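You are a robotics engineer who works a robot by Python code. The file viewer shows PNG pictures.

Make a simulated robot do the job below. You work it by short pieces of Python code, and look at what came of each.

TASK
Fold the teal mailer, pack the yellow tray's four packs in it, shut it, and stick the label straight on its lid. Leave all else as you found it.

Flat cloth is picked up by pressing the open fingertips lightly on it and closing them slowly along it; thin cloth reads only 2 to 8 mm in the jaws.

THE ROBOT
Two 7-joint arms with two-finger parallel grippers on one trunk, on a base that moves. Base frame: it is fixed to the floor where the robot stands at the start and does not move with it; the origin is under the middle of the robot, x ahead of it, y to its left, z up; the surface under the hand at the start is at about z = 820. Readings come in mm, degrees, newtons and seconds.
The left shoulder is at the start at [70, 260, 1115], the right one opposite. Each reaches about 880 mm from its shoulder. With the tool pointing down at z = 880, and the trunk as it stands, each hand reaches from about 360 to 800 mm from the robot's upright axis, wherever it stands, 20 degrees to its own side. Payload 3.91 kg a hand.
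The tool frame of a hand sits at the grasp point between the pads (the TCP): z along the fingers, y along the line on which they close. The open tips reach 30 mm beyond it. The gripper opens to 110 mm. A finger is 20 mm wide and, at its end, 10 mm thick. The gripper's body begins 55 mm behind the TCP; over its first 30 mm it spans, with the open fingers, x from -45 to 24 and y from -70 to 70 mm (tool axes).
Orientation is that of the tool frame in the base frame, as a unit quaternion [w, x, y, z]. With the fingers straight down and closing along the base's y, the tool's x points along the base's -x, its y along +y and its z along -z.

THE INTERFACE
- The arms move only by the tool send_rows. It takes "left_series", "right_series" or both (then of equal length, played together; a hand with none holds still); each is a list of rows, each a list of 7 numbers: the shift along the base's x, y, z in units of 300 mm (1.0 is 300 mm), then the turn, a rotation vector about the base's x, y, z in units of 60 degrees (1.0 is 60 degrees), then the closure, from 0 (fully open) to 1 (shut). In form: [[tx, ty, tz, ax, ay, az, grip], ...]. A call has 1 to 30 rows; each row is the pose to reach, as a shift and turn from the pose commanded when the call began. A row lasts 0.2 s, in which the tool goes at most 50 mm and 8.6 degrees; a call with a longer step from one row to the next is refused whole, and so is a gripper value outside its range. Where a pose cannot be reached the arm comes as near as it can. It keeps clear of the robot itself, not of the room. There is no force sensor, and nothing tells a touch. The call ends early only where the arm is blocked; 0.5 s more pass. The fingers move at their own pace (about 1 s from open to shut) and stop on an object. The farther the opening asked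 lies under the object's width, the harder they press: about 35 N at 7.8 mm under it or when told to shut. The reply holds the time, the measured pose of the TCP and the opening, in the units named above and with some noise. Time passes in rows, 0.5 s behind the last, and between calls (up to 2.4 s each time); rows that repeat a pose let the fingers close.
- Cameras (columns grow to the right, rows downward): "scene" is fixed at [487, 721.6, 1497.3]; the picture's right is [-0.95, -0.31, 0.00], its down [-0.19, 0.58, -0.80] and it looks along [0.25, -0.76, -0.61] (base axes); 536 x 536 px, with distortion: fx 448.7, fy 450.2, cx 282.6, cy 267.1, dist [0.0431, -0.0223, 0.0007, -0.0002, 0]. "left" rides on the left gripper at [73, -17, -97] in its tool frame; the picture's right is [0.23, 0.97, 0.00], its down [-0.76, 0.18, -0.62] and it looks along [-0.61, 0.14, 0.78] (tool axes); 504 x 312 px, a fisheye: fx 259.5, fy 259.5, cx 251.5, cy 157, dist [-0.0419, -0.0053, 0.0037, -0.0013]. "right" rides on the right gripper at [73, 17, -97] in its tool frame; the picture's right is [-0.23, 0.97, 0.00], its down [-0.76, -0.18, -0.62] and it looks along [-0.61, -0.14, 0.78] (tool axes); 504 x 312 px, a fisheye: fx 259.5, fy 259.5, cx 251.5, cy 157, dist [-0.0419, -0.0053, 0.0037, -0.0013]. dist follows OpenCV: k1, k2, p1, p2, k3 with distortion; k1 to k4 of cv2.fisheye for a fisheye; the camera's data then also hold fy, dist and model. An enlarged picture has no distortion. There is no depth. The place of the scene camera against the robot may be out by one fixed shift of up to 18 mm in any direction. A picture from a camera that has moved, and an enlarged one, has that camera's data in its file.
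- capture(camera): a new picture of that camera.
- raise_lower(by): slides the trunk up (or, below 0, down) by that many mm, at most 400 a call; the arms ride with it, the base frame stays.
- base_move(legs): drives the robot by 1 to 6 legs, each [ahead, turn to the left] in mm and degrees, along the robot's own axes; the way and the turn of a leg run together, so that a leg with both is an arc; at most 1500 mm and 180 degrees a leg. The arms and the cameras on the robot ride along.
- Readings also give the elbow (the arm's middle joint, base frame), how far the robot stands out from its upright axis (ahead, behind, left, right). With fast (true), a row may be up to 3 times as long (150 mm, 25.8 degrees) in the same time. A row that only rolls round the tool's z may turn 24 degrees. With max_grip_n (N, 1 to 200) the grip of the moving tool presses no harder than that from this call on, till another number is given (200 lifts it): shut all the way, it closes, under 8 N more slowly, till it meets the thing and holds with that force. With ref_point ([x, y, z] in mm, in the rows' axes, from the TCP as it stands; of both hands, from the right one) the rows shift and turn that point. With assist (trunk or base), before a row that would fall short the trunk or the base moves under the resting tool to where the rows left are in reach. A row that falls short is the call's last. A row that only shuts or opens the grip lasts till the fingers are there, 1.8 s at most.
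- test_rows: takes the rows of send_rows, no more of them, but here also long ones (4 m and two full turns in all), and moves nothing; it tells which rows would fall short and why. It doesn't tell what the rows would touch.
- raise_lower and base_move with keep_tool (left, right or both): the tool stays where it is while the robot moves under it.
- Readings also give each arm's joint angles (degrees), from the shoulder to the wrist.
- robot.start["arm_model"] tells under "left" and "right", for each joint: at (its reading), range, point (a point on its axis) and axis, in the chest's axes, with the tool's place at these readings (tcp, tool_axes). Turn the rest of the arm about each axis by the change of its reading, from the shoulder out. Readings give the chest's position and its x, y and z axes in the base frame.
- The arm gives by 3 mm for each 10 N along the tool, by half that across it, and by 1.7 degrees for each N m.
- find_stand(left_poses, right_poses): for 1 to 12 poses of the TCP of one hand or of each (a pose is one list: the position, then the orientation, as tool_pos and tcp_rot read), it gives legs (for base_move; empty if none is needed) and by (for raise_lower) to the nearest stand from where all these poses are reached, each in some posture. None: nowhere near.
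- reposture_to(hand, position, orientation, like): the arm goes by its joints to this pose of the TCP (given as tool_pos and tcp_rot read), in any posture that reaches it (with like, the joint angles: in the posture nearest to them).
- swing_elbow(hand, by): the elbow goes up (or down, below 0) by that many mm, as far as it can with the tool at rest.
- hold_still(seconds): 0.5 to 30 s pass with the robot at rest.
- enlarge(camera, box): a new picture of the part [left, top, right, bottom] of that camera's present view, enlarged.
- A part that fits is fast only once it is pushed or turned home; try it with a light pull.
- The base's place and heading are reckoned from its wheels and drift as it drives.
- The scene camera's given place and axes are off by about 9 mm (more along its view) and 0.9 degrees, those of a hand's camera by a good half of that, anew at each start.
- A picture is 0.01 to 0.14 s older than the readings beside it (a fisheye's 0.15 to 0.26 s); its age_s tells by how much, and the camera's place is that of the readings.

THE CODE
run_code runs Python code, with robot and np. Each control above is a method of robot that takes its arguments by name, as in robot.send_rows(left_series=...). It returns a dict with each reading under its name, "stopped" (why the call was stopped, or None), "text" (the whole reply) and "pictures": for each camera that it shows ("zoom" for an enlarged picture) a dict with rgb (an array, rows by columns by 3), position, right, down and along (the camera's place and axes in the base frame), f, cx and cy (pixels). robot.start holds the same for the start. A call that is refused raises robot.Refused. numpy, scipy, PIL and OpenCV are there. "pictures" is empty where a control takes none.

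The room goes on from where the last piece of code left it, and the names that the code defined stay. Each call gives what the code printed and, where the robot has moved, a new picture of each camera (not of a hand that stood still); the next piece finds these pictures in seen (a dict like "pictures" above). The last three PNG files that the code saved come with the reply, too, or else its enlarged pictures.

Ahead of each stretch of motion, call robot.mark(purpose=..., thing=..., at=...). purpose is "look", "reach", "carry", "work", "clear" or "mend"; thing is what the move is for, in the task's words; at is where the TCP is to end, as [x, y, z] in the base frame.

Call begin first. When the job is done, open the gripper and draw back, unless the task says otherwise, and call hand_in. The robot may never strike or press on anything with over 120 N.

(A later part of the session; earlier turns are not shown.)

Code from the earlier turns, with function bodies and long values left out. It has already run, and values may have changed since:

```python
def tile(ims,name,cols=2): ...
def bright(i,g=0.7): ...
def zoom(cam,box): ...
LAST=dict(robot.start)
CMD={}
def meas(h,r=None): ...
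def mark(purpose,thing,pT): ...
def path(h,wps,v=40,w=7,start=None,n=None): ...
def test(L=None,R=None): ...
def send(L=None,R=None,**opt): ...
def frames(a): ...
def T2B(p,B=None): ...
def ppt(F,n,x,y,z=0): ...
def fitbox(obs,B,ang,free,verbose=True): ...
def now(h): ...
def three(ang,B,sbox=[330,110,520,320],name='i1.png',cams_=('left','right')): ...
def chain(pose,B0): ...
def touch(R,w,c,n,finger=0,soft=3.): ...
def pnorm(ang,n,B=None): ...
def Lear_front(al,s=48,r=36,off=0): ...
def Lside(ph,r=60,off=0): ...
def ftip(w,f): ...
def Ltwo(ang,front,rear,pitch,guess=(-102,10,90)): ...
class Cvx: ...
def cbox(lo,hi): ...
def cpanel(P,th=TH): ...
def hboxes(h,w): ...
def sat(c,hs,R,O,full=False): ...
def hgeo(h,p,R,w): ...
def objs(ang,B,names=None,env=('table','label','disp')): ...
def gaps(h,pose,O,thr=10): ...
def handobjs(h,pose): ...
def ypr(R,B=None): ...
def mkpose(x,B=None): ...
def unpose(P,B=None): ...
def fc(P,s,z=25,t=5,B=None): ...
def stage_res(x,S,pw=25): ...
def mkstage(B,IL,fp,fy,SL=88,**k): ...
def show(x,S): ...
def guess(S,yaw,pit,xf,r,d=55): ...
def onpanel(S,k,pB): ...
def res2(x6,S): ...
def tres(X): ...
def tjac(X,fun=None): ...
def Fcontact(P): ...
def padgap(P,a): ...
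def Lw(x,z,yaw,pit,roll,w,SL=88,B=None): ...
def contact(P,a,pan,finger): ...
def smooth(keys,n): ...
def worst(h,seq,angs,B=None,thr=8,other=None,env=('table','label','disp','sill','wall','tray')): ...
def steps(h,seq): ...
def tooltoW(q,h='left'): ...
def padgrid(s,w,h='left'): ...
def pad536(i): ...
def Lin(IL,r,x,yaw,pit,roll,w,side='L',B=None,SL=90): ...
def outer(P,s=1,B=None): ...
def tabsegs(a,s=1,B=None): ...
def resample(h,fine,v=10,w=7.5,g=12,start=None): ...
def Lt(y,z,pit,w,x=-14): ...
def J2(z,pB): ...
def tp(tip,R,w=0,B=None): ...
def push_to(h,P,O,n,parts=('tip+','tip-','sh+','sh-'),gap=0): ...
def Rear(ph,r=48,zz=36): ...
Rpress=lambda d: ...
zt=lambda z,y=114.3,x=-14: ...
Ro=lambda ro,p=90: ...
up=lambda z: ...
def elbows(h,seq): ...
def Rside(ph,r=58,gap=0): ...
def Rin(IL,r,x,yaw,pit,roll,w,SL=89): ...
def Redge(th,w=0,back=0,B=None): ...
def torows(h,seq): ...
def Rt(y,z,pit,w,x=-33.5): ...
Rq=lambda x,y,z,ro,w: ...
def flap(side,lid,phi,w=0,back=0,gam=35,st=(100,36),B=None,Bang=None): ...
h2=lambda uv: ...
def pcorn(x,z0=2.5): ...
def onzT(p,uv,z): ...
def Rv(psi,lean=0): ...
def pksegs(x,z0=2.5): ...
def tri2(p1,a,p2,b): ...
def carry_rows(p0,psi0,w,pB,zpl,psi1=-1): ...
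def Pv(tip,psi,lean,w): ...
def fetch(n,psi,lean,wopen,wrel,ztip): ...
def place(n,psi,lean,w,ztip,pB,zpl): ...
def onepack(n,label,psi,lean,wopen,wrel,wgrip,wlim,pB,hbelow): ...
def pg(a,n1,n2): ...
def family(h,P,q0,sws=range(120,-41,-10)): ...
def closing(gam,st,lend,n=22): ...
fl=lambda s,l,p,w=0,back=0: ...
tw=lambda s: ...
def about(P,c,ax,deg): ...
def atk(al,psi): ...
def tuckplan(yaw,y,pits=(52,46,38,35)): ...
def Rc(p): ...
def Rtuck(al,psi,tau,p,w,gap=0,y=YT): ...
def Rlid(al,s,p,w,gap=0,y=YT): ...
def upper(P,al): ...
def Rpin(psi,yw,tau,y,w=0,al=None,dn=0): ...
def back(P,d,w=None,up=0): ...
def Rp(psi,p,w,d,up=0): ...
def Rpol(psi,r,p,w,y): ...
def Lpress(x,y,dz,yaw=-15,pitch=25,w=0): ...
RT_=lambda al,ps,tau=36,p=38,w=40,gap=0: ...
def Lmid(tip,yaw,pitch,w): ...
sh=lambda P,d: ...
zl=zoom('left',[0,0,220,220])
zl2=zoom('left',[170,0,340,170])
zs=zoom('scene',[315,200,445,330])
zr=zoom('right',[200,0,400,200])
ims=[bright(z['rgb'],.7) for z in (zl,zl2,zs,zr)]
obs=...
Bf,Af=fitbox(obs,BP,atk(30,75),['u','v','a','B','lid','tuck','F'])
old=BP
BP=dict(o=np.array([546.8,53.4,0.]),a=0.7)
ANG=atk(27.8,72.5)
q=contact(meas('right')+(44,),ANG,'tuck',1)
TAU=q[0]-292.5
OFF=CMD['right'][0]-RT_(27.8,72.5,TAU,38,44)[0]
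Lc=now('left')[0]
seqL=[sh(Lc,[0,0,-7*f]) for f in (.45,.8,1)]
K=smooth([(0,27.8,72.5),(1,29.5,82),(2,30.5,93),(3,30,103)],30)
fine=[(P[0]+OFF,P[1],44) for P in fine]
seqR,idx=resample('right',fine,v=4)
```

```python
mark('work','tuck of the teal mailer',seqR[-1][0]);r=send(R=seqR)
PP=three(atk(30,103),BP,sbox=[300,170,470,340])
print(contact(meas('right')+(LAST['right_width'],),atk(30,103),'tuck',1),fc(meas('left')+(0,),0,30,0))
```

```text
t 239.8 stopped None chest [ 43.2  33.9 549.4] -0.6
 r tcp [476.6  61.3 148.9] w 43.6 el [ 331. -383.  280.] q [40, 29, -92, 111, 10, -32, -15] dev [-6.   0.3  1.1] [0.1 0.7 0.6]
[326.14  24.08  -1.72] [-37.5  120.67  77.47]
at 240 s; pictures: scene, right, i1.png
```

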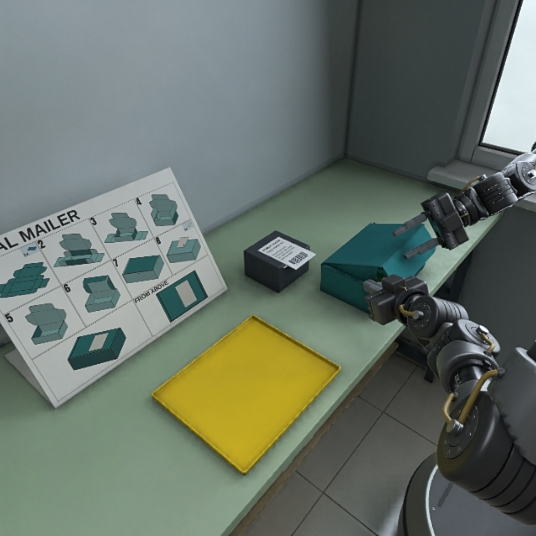

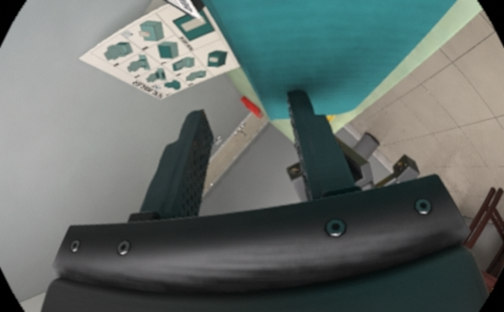

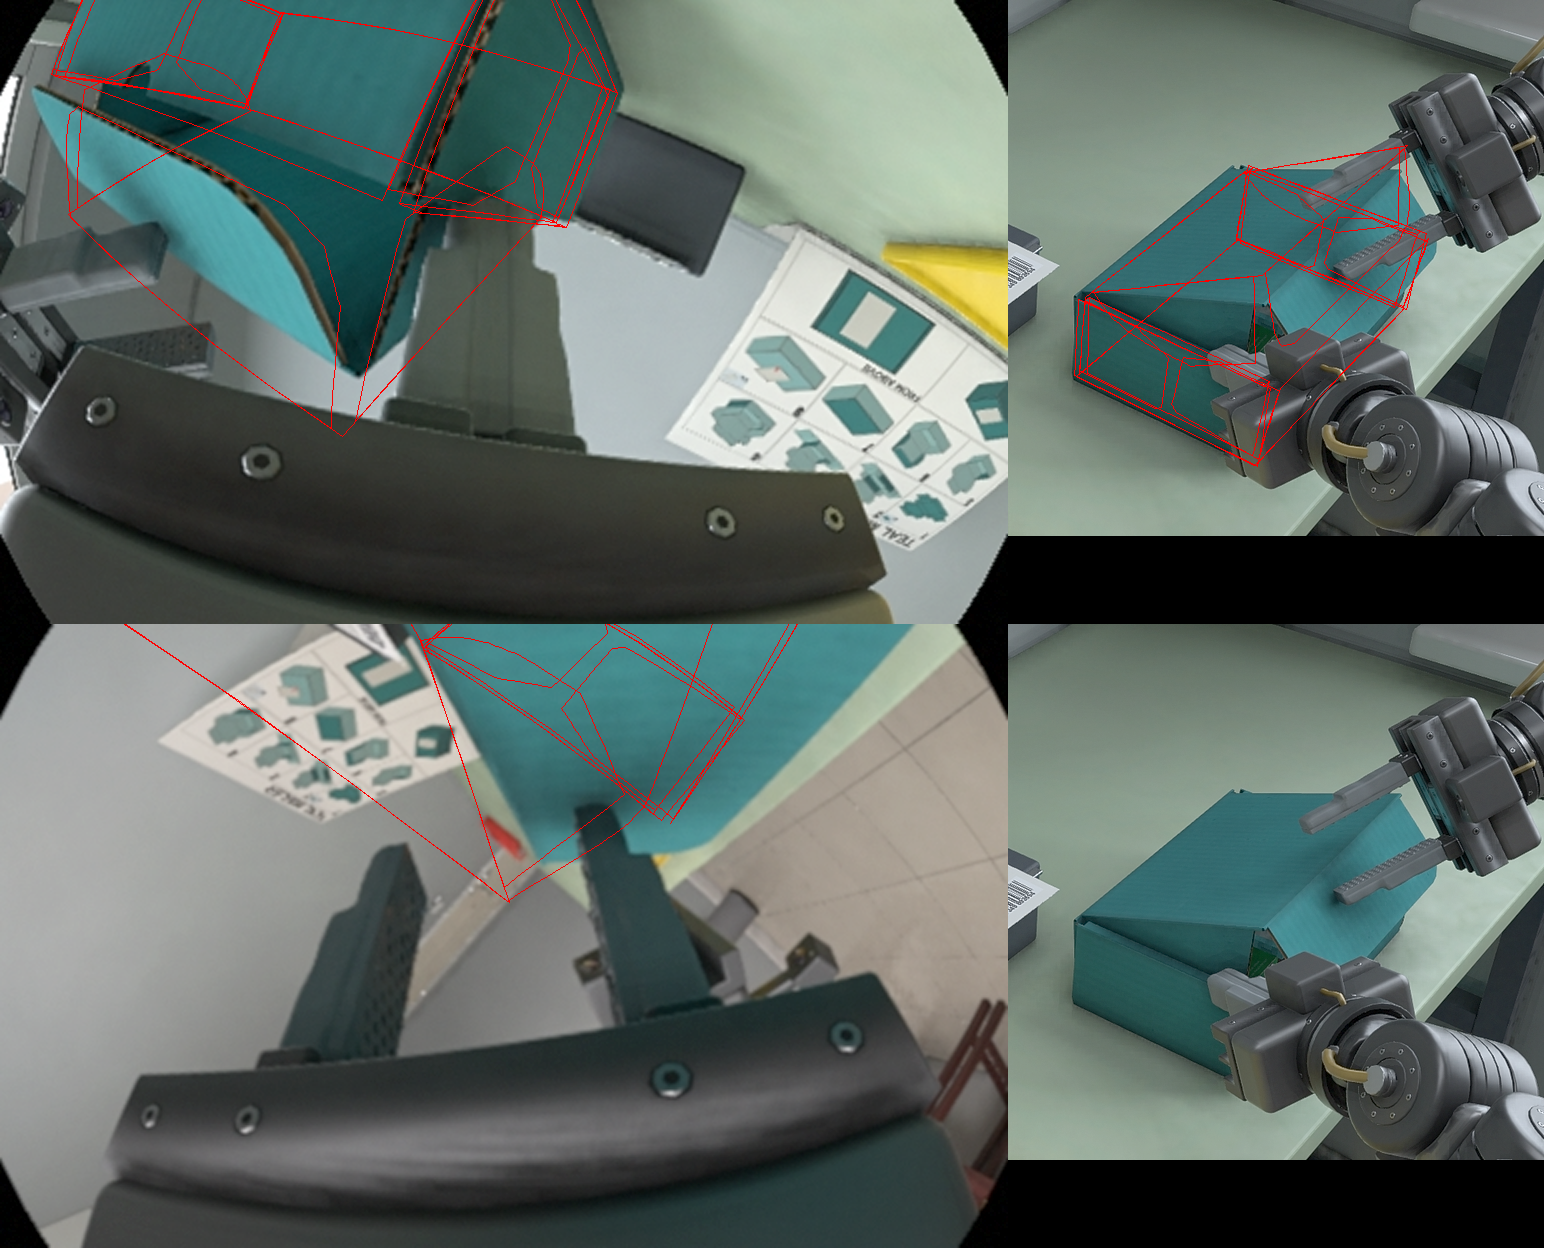

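```python
zl=zoom('left',[0,0,220,220]);zl2=zoom('left',[170,0,340,170]);zs=zoom('scene',[315,200,445,330]);zr=zoom('right',[190,0,400,210])
ims=[bright(z['rgb'],.7) for z in (zl,zl2,zs,zr)]
tile(ims,'i1.png',2)
```

```text
at 240 s; pictures: i1.png
```

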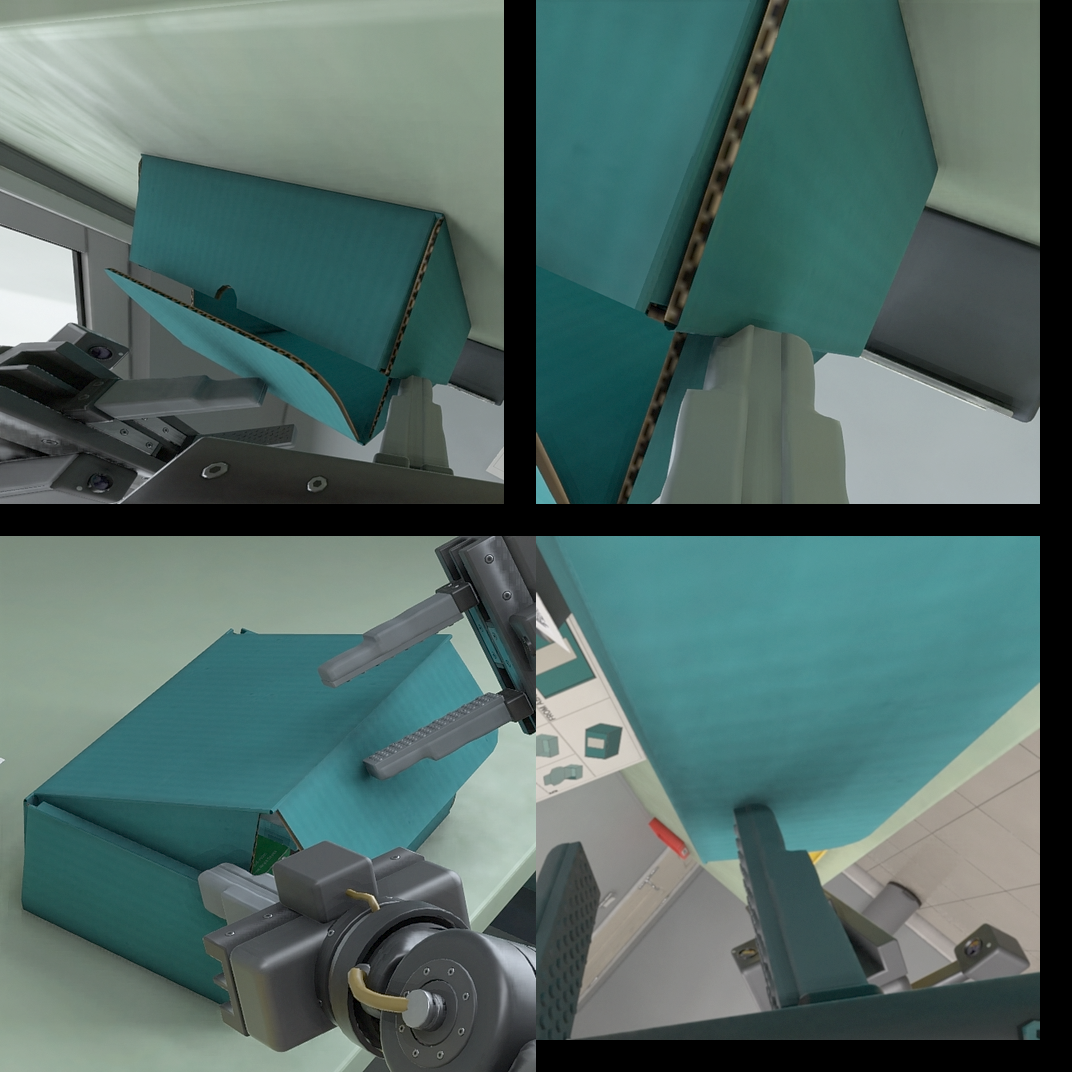

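```python
obs=[(zl,'F',(-146,-114,-1.5),(131,261)),(zl,'SR',(-77,-117.3,0),(142,156)),(zl,'SL',(-77,117.3,0),(441,217)),(zl,'tuck',(357,-80,0),(107,269)),(zl,'lid',(292.5,106.5,0),(364,443)),
(zl2,'SL',(-77,188.5,0),(672-536,323)),(zl2,'SL',(77,188.5,-1.5),(862-536,353)),(zl2,'SL',(77,117.3,-1.5),(938-536,171)),
(zs,'lid',(292.5,106.5,0),(273,811-536)),(zs,'lid',(292.5,-106.5,0),(449,635-536)),(zs,'B',(146,-114,0),(233,630-536)),(zs,'B',(146,114,0),(27,799-536)),(zs,'SL',(77,117.3,-1.5),(22,907-536)),(zs,'tuck',(357,-80,0),(492,755-536)),
(zr,'lid',(292.5,106.5,-1.5),(700-536,863-536))]
Bf,Af=fitbox(obs,BP,atk(22,75),['u','v','a','B','lid','tuck','F'])
print(180-Af['B']-Af['lid'])
old=BP;BP=Bf;print(contact(meas('right')+(LAST['right_width'],),Af,'tuck',1),contact(meas('right')+(LAST['right_width'],),Af,'lid',-1),fc(meas('left')+(0,),0,30,0));BP=old
print(ppt(frames(Af),'tuck',357,0,0),ppt(frames(Af),'tuck',292.5,0,0))
PP=three(Af,Bf,sbox=[300,170,470,340])
```

```text
{'u': 548.2, 'v': 54.2, 'a': 1.5, 'B': 83.7, 'lid': 75.7, 'tuck': 65.2, 'F': 84.8} res [3.6 3.2 2.7 2.1 1.1 3.4 4.8 2.9 2.4 1.8 0.6 0.9 0.3 1.2 2.8]
20.545521767269193
[311.23  24.16  -0.04] [286.54  25.23 -30.31] [-37.24 120.37  77.47]
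[-100.27    0.     78.13] [-54.41   0.   123.49]
at 240 s; pictures: i1.png
```

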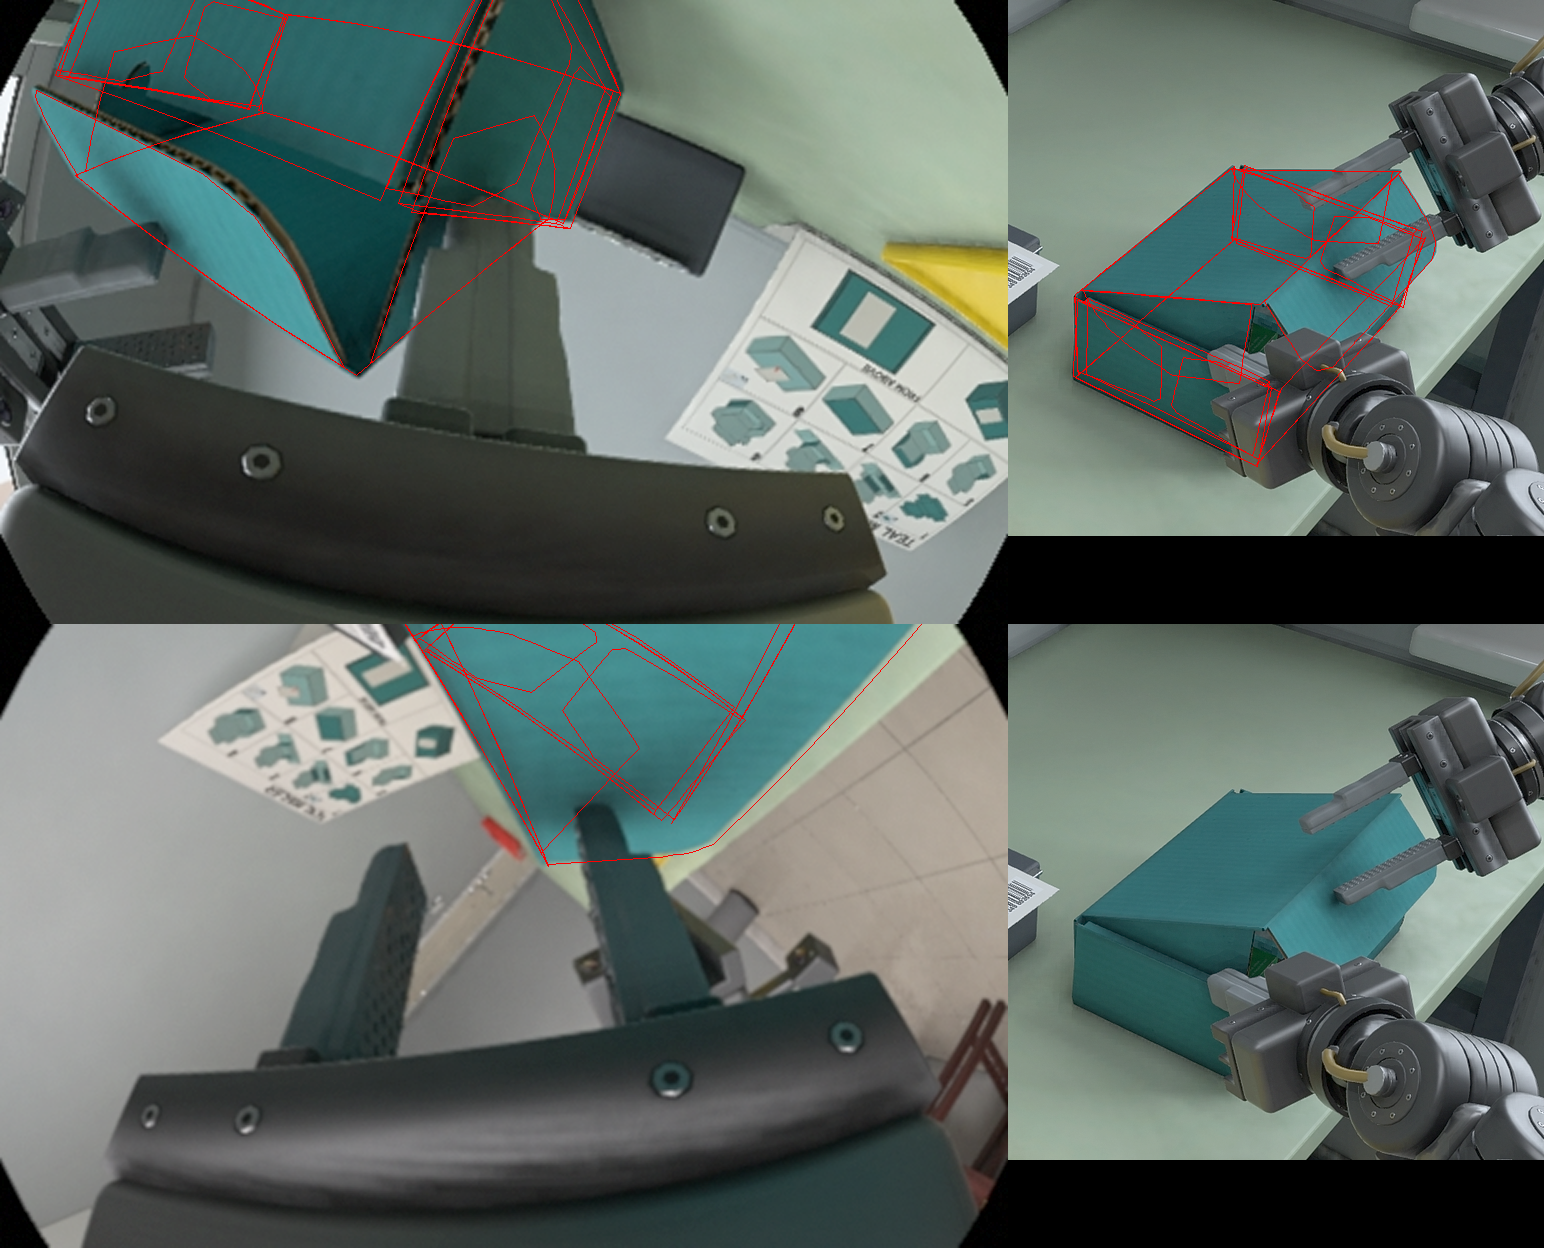

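```python
BP=dict(o=np.array([548.0,54.0,0.]),a=1.4);ANG=dict(ANG,B=86.5);YT=24
Rn=now('right')[0]
W=[(Rn[0]+np.array([-9,0,1.]),Rn[1],44),RT_(23,45,28,38,44),RT_(31,44,39,38,44),RT_(40,44,46,38,50)]
seqR=path('right',W,v=10)
Lm=meas('left')+(0,)
for P in seqR:
    C=T2B(P[0]+P[1]@[10,P[2]/2+10,30],BP);print(P[0].round(),C.round(),round(np.hypot(C[0]-79.3,C[2]-72.4),1))
for k in [(23,42,28),(31,42,39),(40,42,46)]:
    O=objs(atk(*k[:2]),BP);O.update(handobjs('left',Lm));print(gaps('right',RT_(*k,38,44),O,14),gaps('left',Lm,objs(atk(*k[:2]),BP,names=['tuck','dL','lid']),10))
print(test(R=seqR))
```

```text
[473.  61. 149.] [-72.  24. 107.] 155.3
[467.  61. 155.] [-79.  24. 113.] 163.6
[463.  61. 164.] [-83.  24. 122.] 169.3
[462.  61. 173.] [-84.  24. 131.] 173.4
[461.  61. 182.] [-84.  24. 140.] 177.2
[462.  61. 191.] [-84.  24. 149.] 180.0
[465.  61. 200.] [-82.  24. 157.] 181.7
[469.  61. 209.] [-78.  24. 164.] 182.6
{'tip+:tuck': -0.6, 'sh+:tuck': 8.4} {'tip-:dL': 2.5, 'sh-:dL': 9.2}
{'tip+:tuck': -0.6, 'sh+:tuck': 6.6} {'tip-:dL': 2.1, 'sh-:dL': 9.9}
{'tip+:tuck': -0.6, 'sh+:tuck': 4.3} {'tip-:dL': 1.6, 'sh-:dL': 8.6}
every row is in reach
at 240 s; pictures: scene
```

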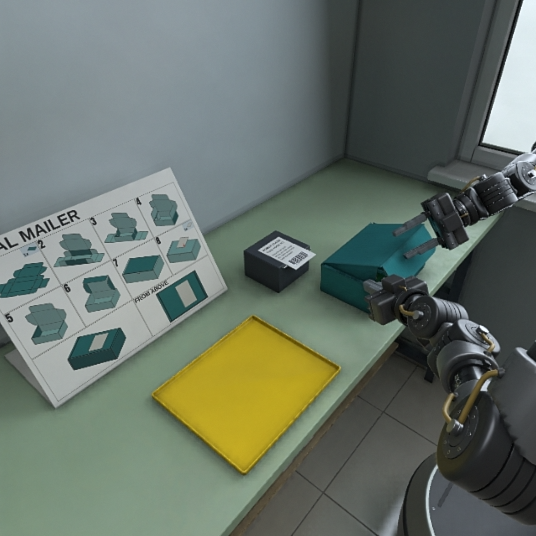

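```python
mark('mend','tuck of the teal mailer',seqR[-1][0]);r=send(R=seqR)
PP=three(atk(40,44),BP,sbox=[300,160,470,330])
print(contact(meas('right')+(LAST['right_width'],),atk(40,44),'tuck',1),fc(meas('left')+(0,),0,30,0))
```

```text
t 243.0 stopped None chest [ 44.5  34.6 550.9] -0.6
 r tcp [468.9  62.6 208.6] w 49.4 el [ 347. -390.  304.] q [44, 30, -91, 121, 7, -41, -11] dev [-0.3  1.8 -0.2] [-0.1 -0.2  0.2]
[338.51  25.8   -1.98] [-37.15 120.59  77.37]
at 243 s; pictures: scene, right, i1.png
```

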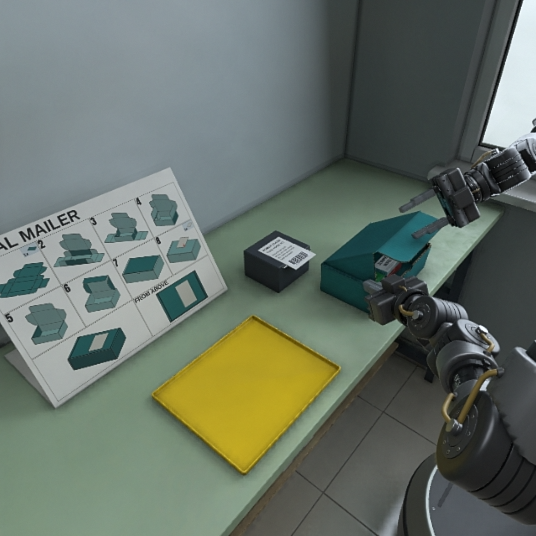

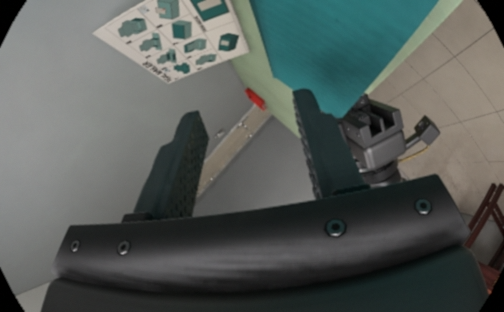

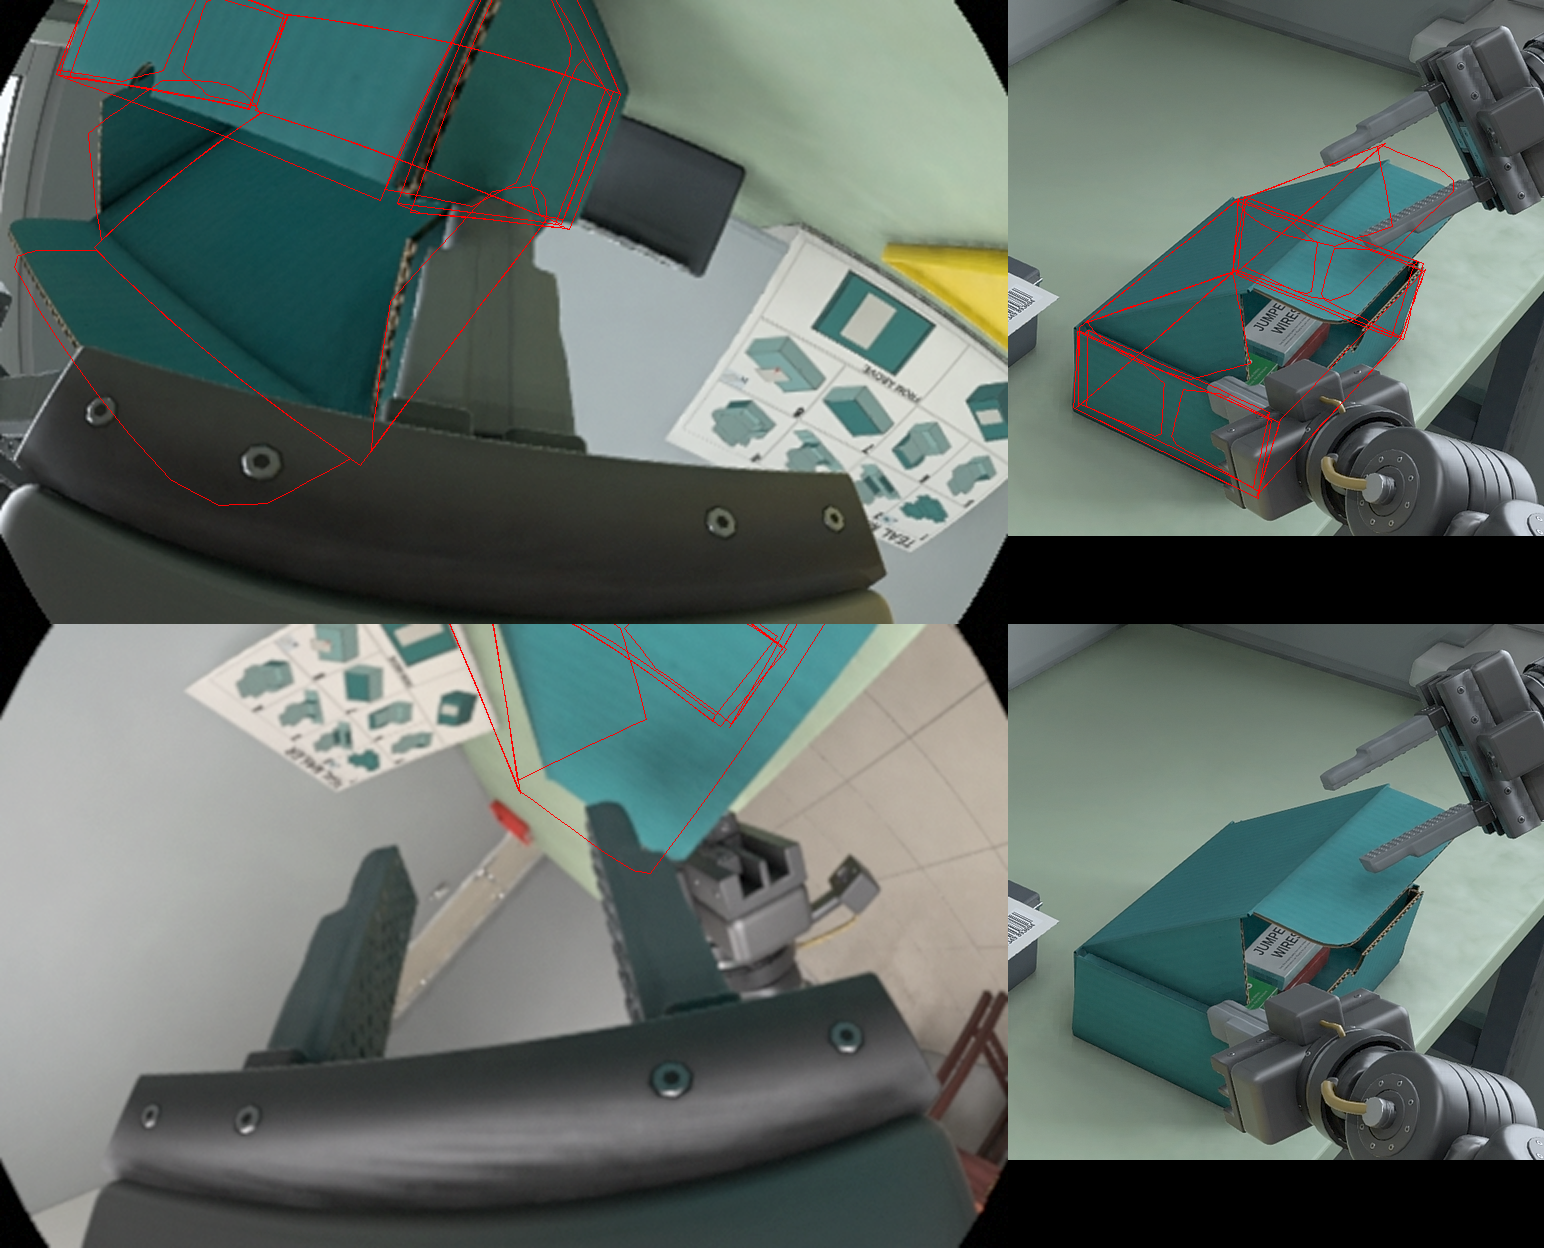

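```python
zl=zoom('left',[0,0,220,220]);zl2=zoom('left',[170,0,340,170]);zs=zoom('scene',[315,195,450,330]);zr=zoom('right',[200,0,400,200])
ims=[bright(z['rgb'],.7) for z in (zl,zl2,zs,zr)]
tile(ims,'i1.png',2)
```

```text
at 243 s; pictures: i1.png
```

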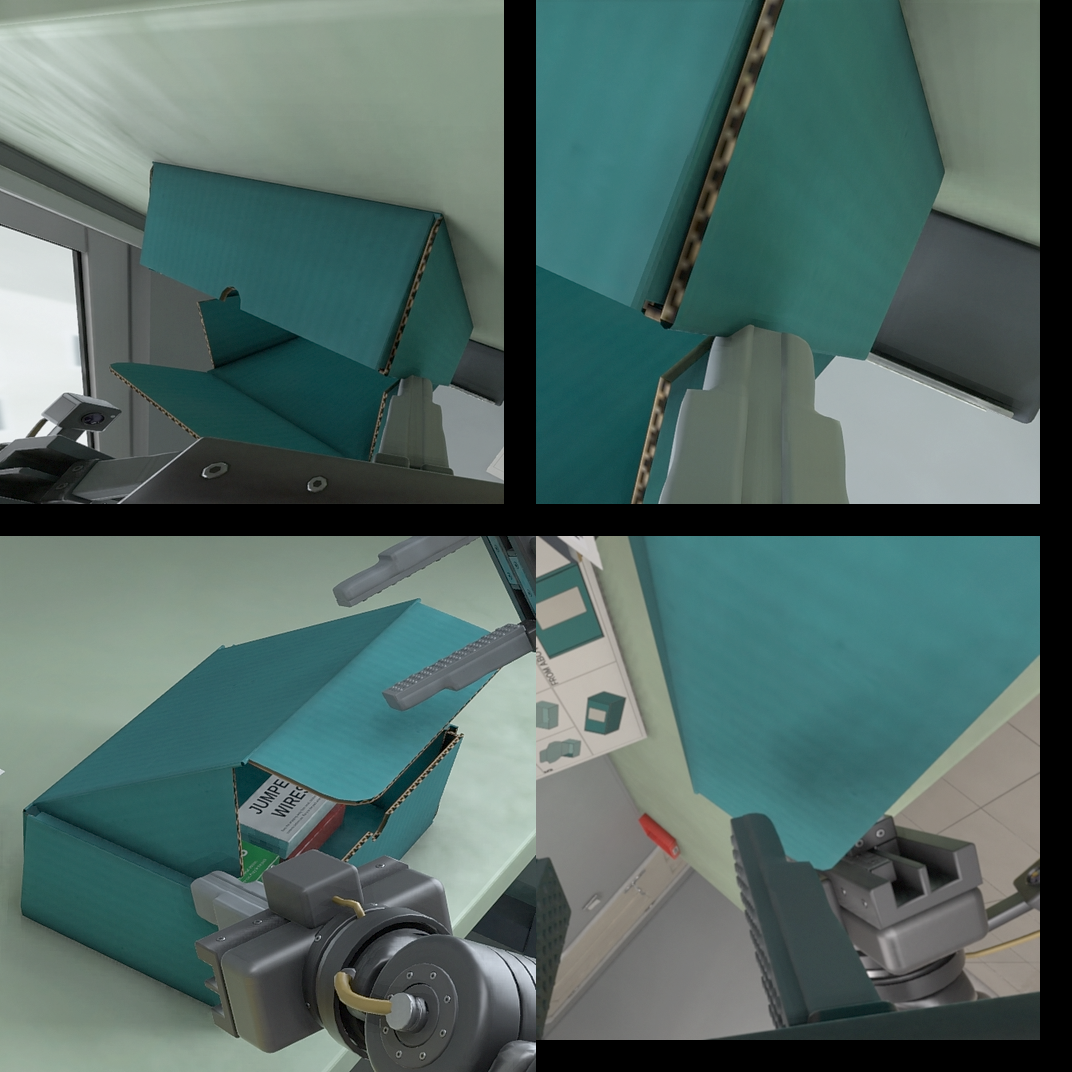

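```python
obs=[(zl,'F',(-146,-114,-1.5),(140,264)),(zl,'SR',(-77,-117.3,0),(154,163)),(zl,'SL',(-77,117.3,0),(438,217)),(zl,'dR',(264,-168.5,0),(199,302)),
(zl2,'SL',(-77,188.5,0),(668-536,321)),(zl2,'SL',(77,188.5,-1.5),(866-536,358)),(zl2,'SL',(77,117.3,-1.5),(945-536,174)),(zl2,'dL',(264,168.5,0),(665-536,377)),
(zs,'lid',(292.5,106.5,0),(243,764-536)),(zs,'lid',(292.5,-106.5,0),(418,601-536)),(zs,'B',(146,-114,0),(222,648-536)),(zs,'B',(146,114,0),(28,808-536)),(zs,'SL',(77,117.3,-1.5),(20,912-536)),(zs,'tuck',(357,80,0),(373,799-536)),(zs,'F',(-146,-114,0),(461,735-536)),(zs,'SR',(-77,-117.3,0),(432,823-536)),
(zr,'lid',(292.5,106.5,-1.5),(695-536,792-536))]
Bf,Af=fitbox(obs,BP,atk(35,38),['u','v','a','B','lid','tuck','F','dL','dR'])
print(180-Af['B']-Af['lid'])
old=BP;BP=Bf;print(contact(meas('right')+(LAST['right_width'],),Af,'tuck',1),fc(meas('left')+(0,),0,30,0));BP=old
print(ppt(frames(Af),'tuck',357,0,0),ppt(frames(Af),'tuck',292.5,0,0))
PP=three(Af,Bf,sbox=[300,170,470,340])
```

```text
{'u': 550.7, 'v': 54.3, 'a': 2.0, 'B': 84.7, 'lid': 62.2, 'tuck': 40.3, 'F': 84.5, 'dL': 88.7, 'dR': 89.0} res [3.6 4.  2.3 2.3 3.5 3.6 3.7 1.3 1.2 0.5 1.5 2.5 0.9 2.  0.6 0.6 0.8]
33.062319026116214
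[330.55  26.41 -18.13] [-38.58 120.76  77.37]
[-105.26    0.    144.  ] [-41.27   0.   152.12]
at 243 s; pictures: i1.png
```

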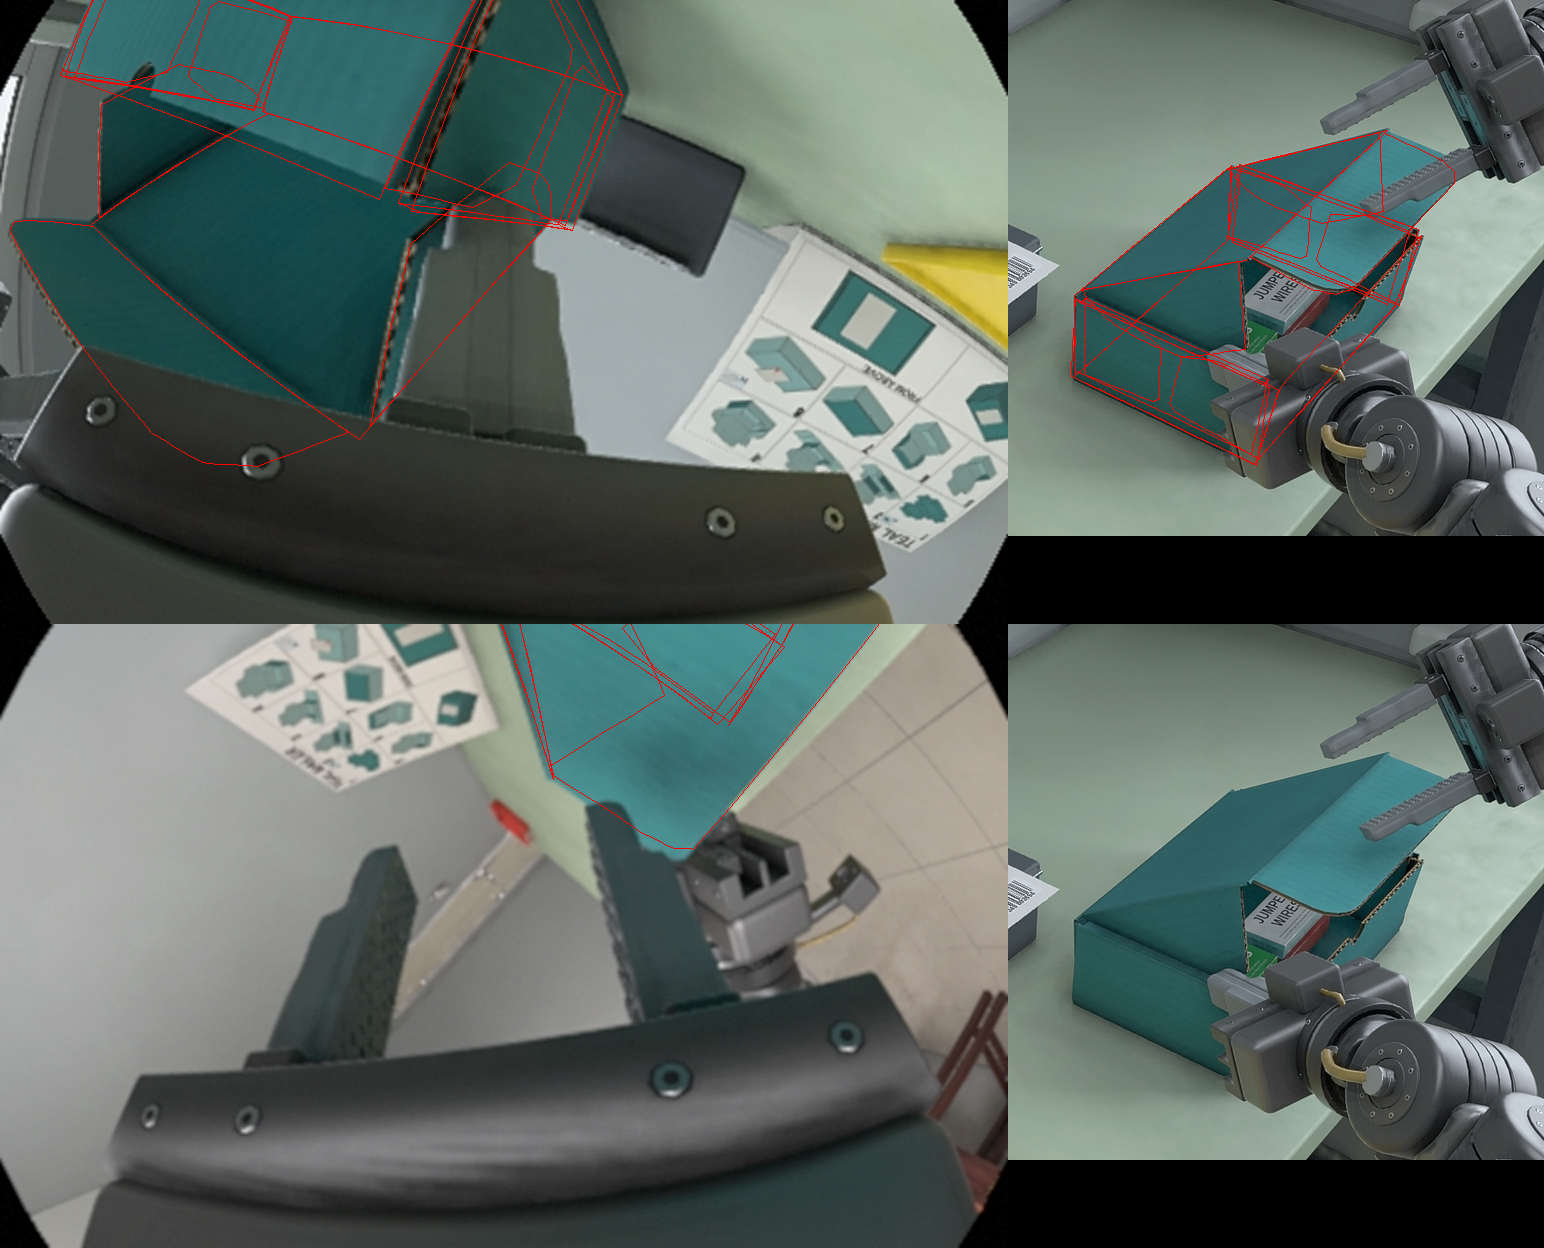

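```python
BP=dict(o=np.array([550.5,54.3,0.]),a=2.0);ANG=dict(ANG,B=84.7,F=84.6,dL=88.7,dR=88.7);ANG=atk(33,40);TAU=47
for w in (50,54,58): print(w,upper(RT_(28,101,TAU,38,w),28),upper(RT_(20,97,TAU,38,w),20))
K=smooth([(0,33,40,0),(1,32,55,1),(2,30.8,70,2),(3,29.5,85,3),(4,28,101,3.5)],40)
WW=56
fine=[RT_(33,40,TAU,38,WW,gap=g) for g in (8,4)]+[sh(RT_(a,ps,TAU,38,WW),[o,0,0]) for a,ps,o in K]
seqR,idx=resample('right',fine,v=5.5)
KK=[(33,40,0)]*2+list(K);Lm=meas('left')+(0,)
worst('right',[sh(P,[-KK[i][2],0,0]) for P,i in zip(seqR,idx)],[atk(*KK[i][:2]) for i in idx],other=[Lm],thr=10)
print([(P[0].round().tolist(),round(P[2])) for P in seqR],test(R=seqR))
```

```text
50 (np.float64(134.2), np.float64(2.1)) (np.float64(128.8), np.float64(-0.3))
54 (np.float64(133.5), np.float64(6.0)) (np.float64(127.5), np.float64(3.5))
58 (np.float64(132.8), np.float64(9.9)) (np.float64(126.3), np.float64(7.3))
right 15 rows {'tip+:tuck': (-0.5, 14), 'sh+:tuck': (7.7, 3), 'tip-:lid': (7.6, 13)}
[([466.0, 60.0, 205.0], 54), ([463.0, 60.0, 200.0], 54), ([464.0, 60.0, 195.0], 54), ([464.0, 60.0, 190.0], 54), ([465.0, 60.0, 184.0], 54), ([466.0, 60.0, 179.0], 54), ([467.0, 60.0, 174.0], 54), ([469.0, 60.0, 169.0], 54), ([471.0, 60.0, 164.0], 54), ([473.0, 60.0, 159.0], 54), ([475.0, 60.0, 154.0], 54), ([477.0, 61.0, 149.0], 54), ([480.0, 61.0, 144.0], 54), ([483.0, 61.0, 140.0], 54), ([487.0, 61.0, 136.0], 56)] every row is in reach
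at 243 s; pictures: scene
```

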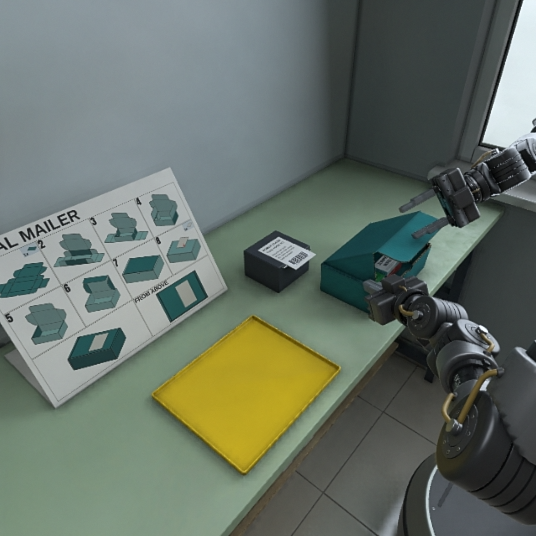

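```python
WW=54
fine=[RT_(33,40,TAU,38,WW,gap=g) for g in (8,4)]+[sh(RT_(a,ps,TAU,38,WW),[o,0,0]) for a,ps,o in K]
seqR,idx=resample('right',fine,v=5.5);seqR=[(p,R,WW) for p,R,_ in seqR]
n=[i for i,j in enumerate(idx) if KK[j][1]>=77][0];print(n,KK[idx[n]])
mark('work','tuck of the teal mailer',seqR[n][0]);r=send(R=seqR[:n+1])
a_=atk(*KK[idx[n]][:2]);PP=three(a_,BP,sbox=[300,170,470,340])
print(contact(meas('right')+(LAST['right_width'],),a_,'tuck',1),fc(meas('left')+(0,),0,30,0))
```

```text
10 [29.91 80.43  2.75]
t 245.7 stopped None chest [ 42.9  34.3 549.7] -0.6
 r tcp [471.6  60.8 154.8] w 53.8 el [ 331. -388.  284.] q [40, 29, -92, 112, 9, -32, -15] dev [-2.6  0.3  1.5] [0.2 0.4 0.5]
[337.67  24.55  -4.65] [-38.4  121.03  77.4 ]
at 246 s; pictures: scene, right, i1.png
```

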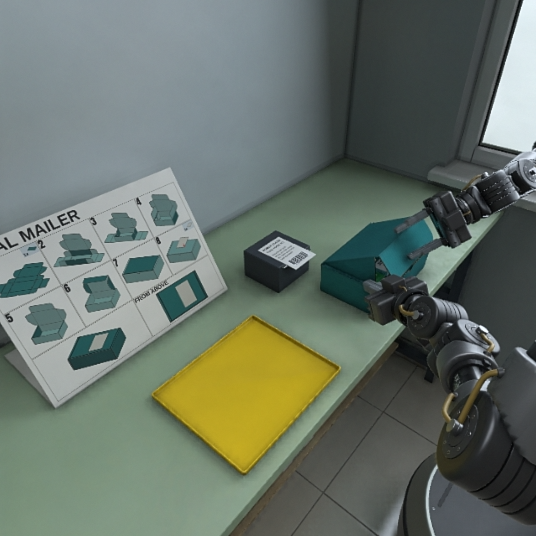

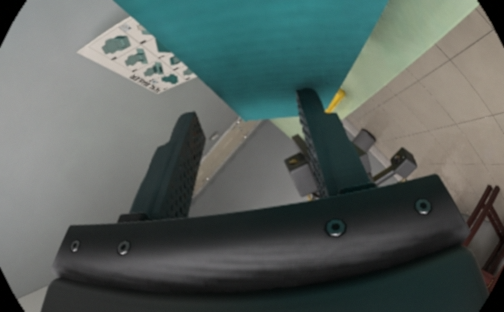

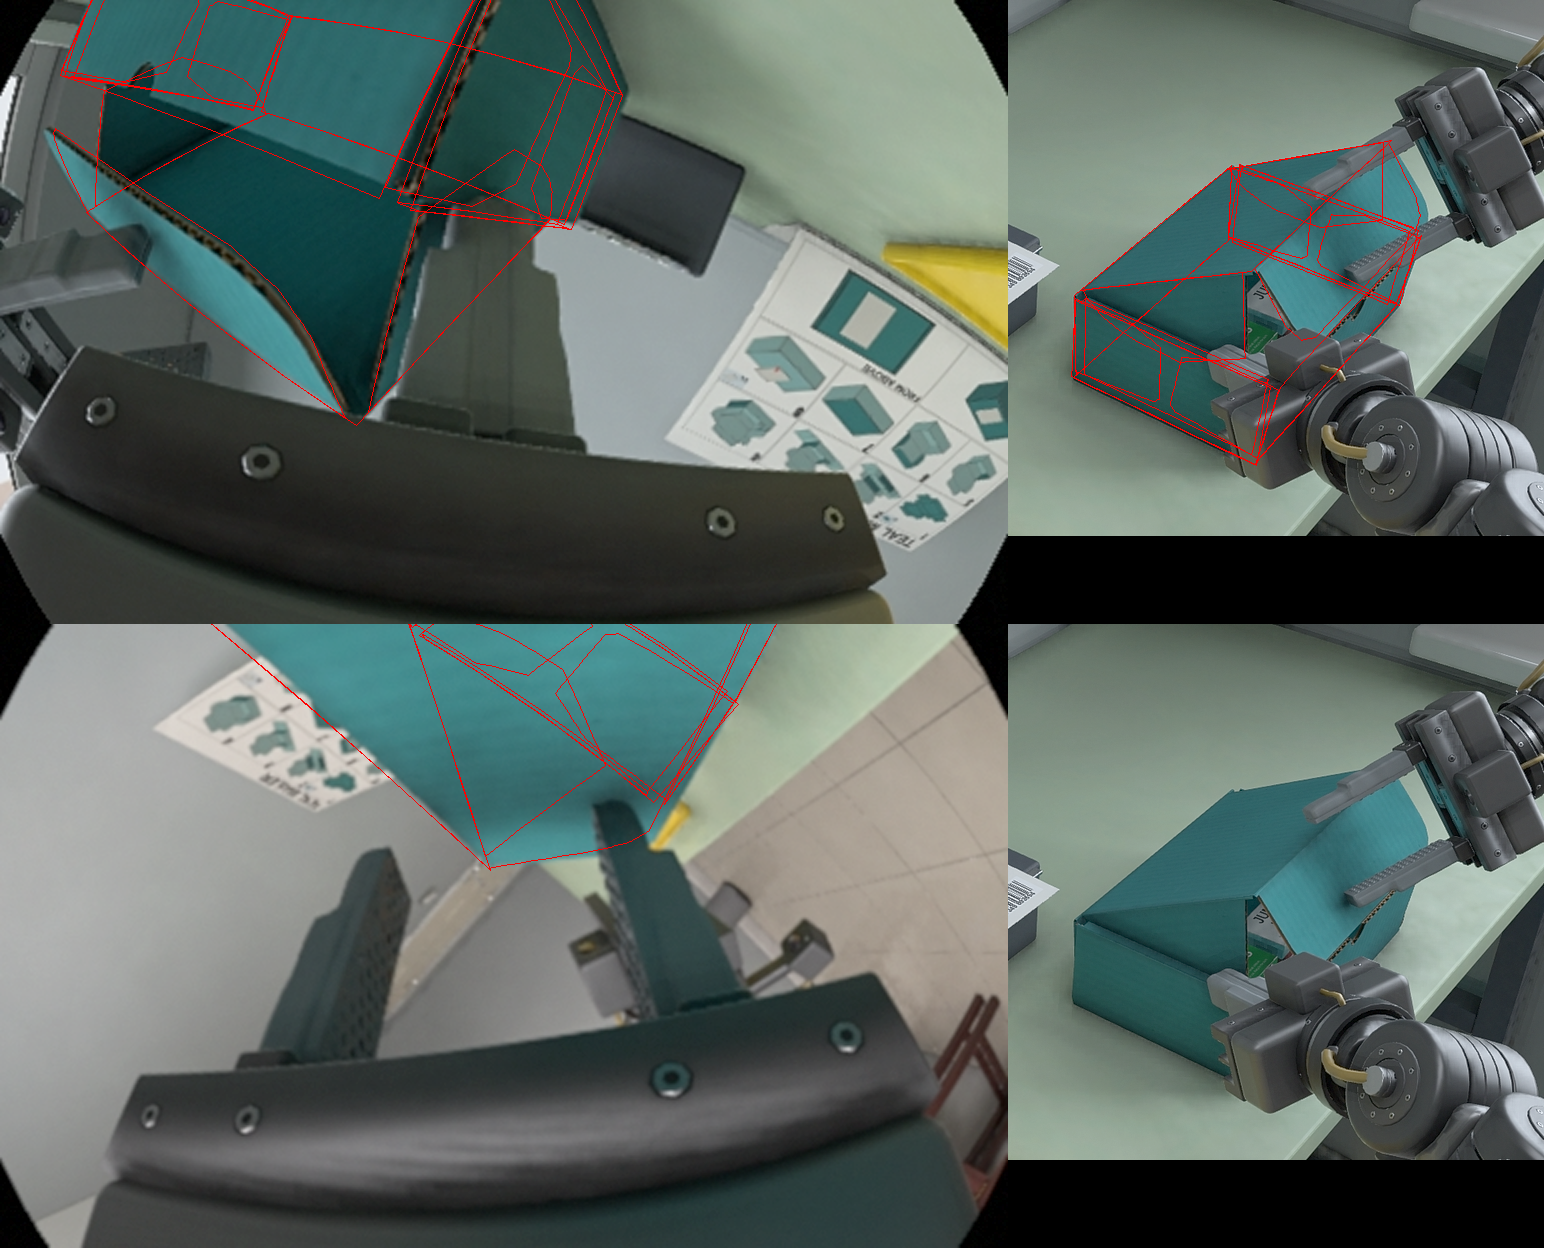

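```python
rest=seqR[n+1:]
mark('work','tuck of the teal mailer',rest[-1][0]);r=send(R=rest)
a_=atk(28,100);PP=three(a_,BP,sbox=[300,170,470,340])
print(contact(meas('right')+(LAST['right_width'],),a_,'tuck',1),upper(meas('right')+(LAST['right_width'],),28),fc(meas('left')+(0,),0,30,0))
```

```text
t 246.8 stopped None chest [ 42.8  34.  549.7] -0.6
 r tcp [483.6  60.4 135.2] w 54.0 el [ 333. -381.  285.] q [40, 28, -93, 108, 10, -28, -14] dev [-2.9 -0.4 -0.3] [0.1 0.7 0.6]
[339.89  23.78  -1.13] (np.float64(132.6), np.float64(5.6)) [-37.98 120.91  77.51]
at 247 s; pictures: scene, right, i1.png
```

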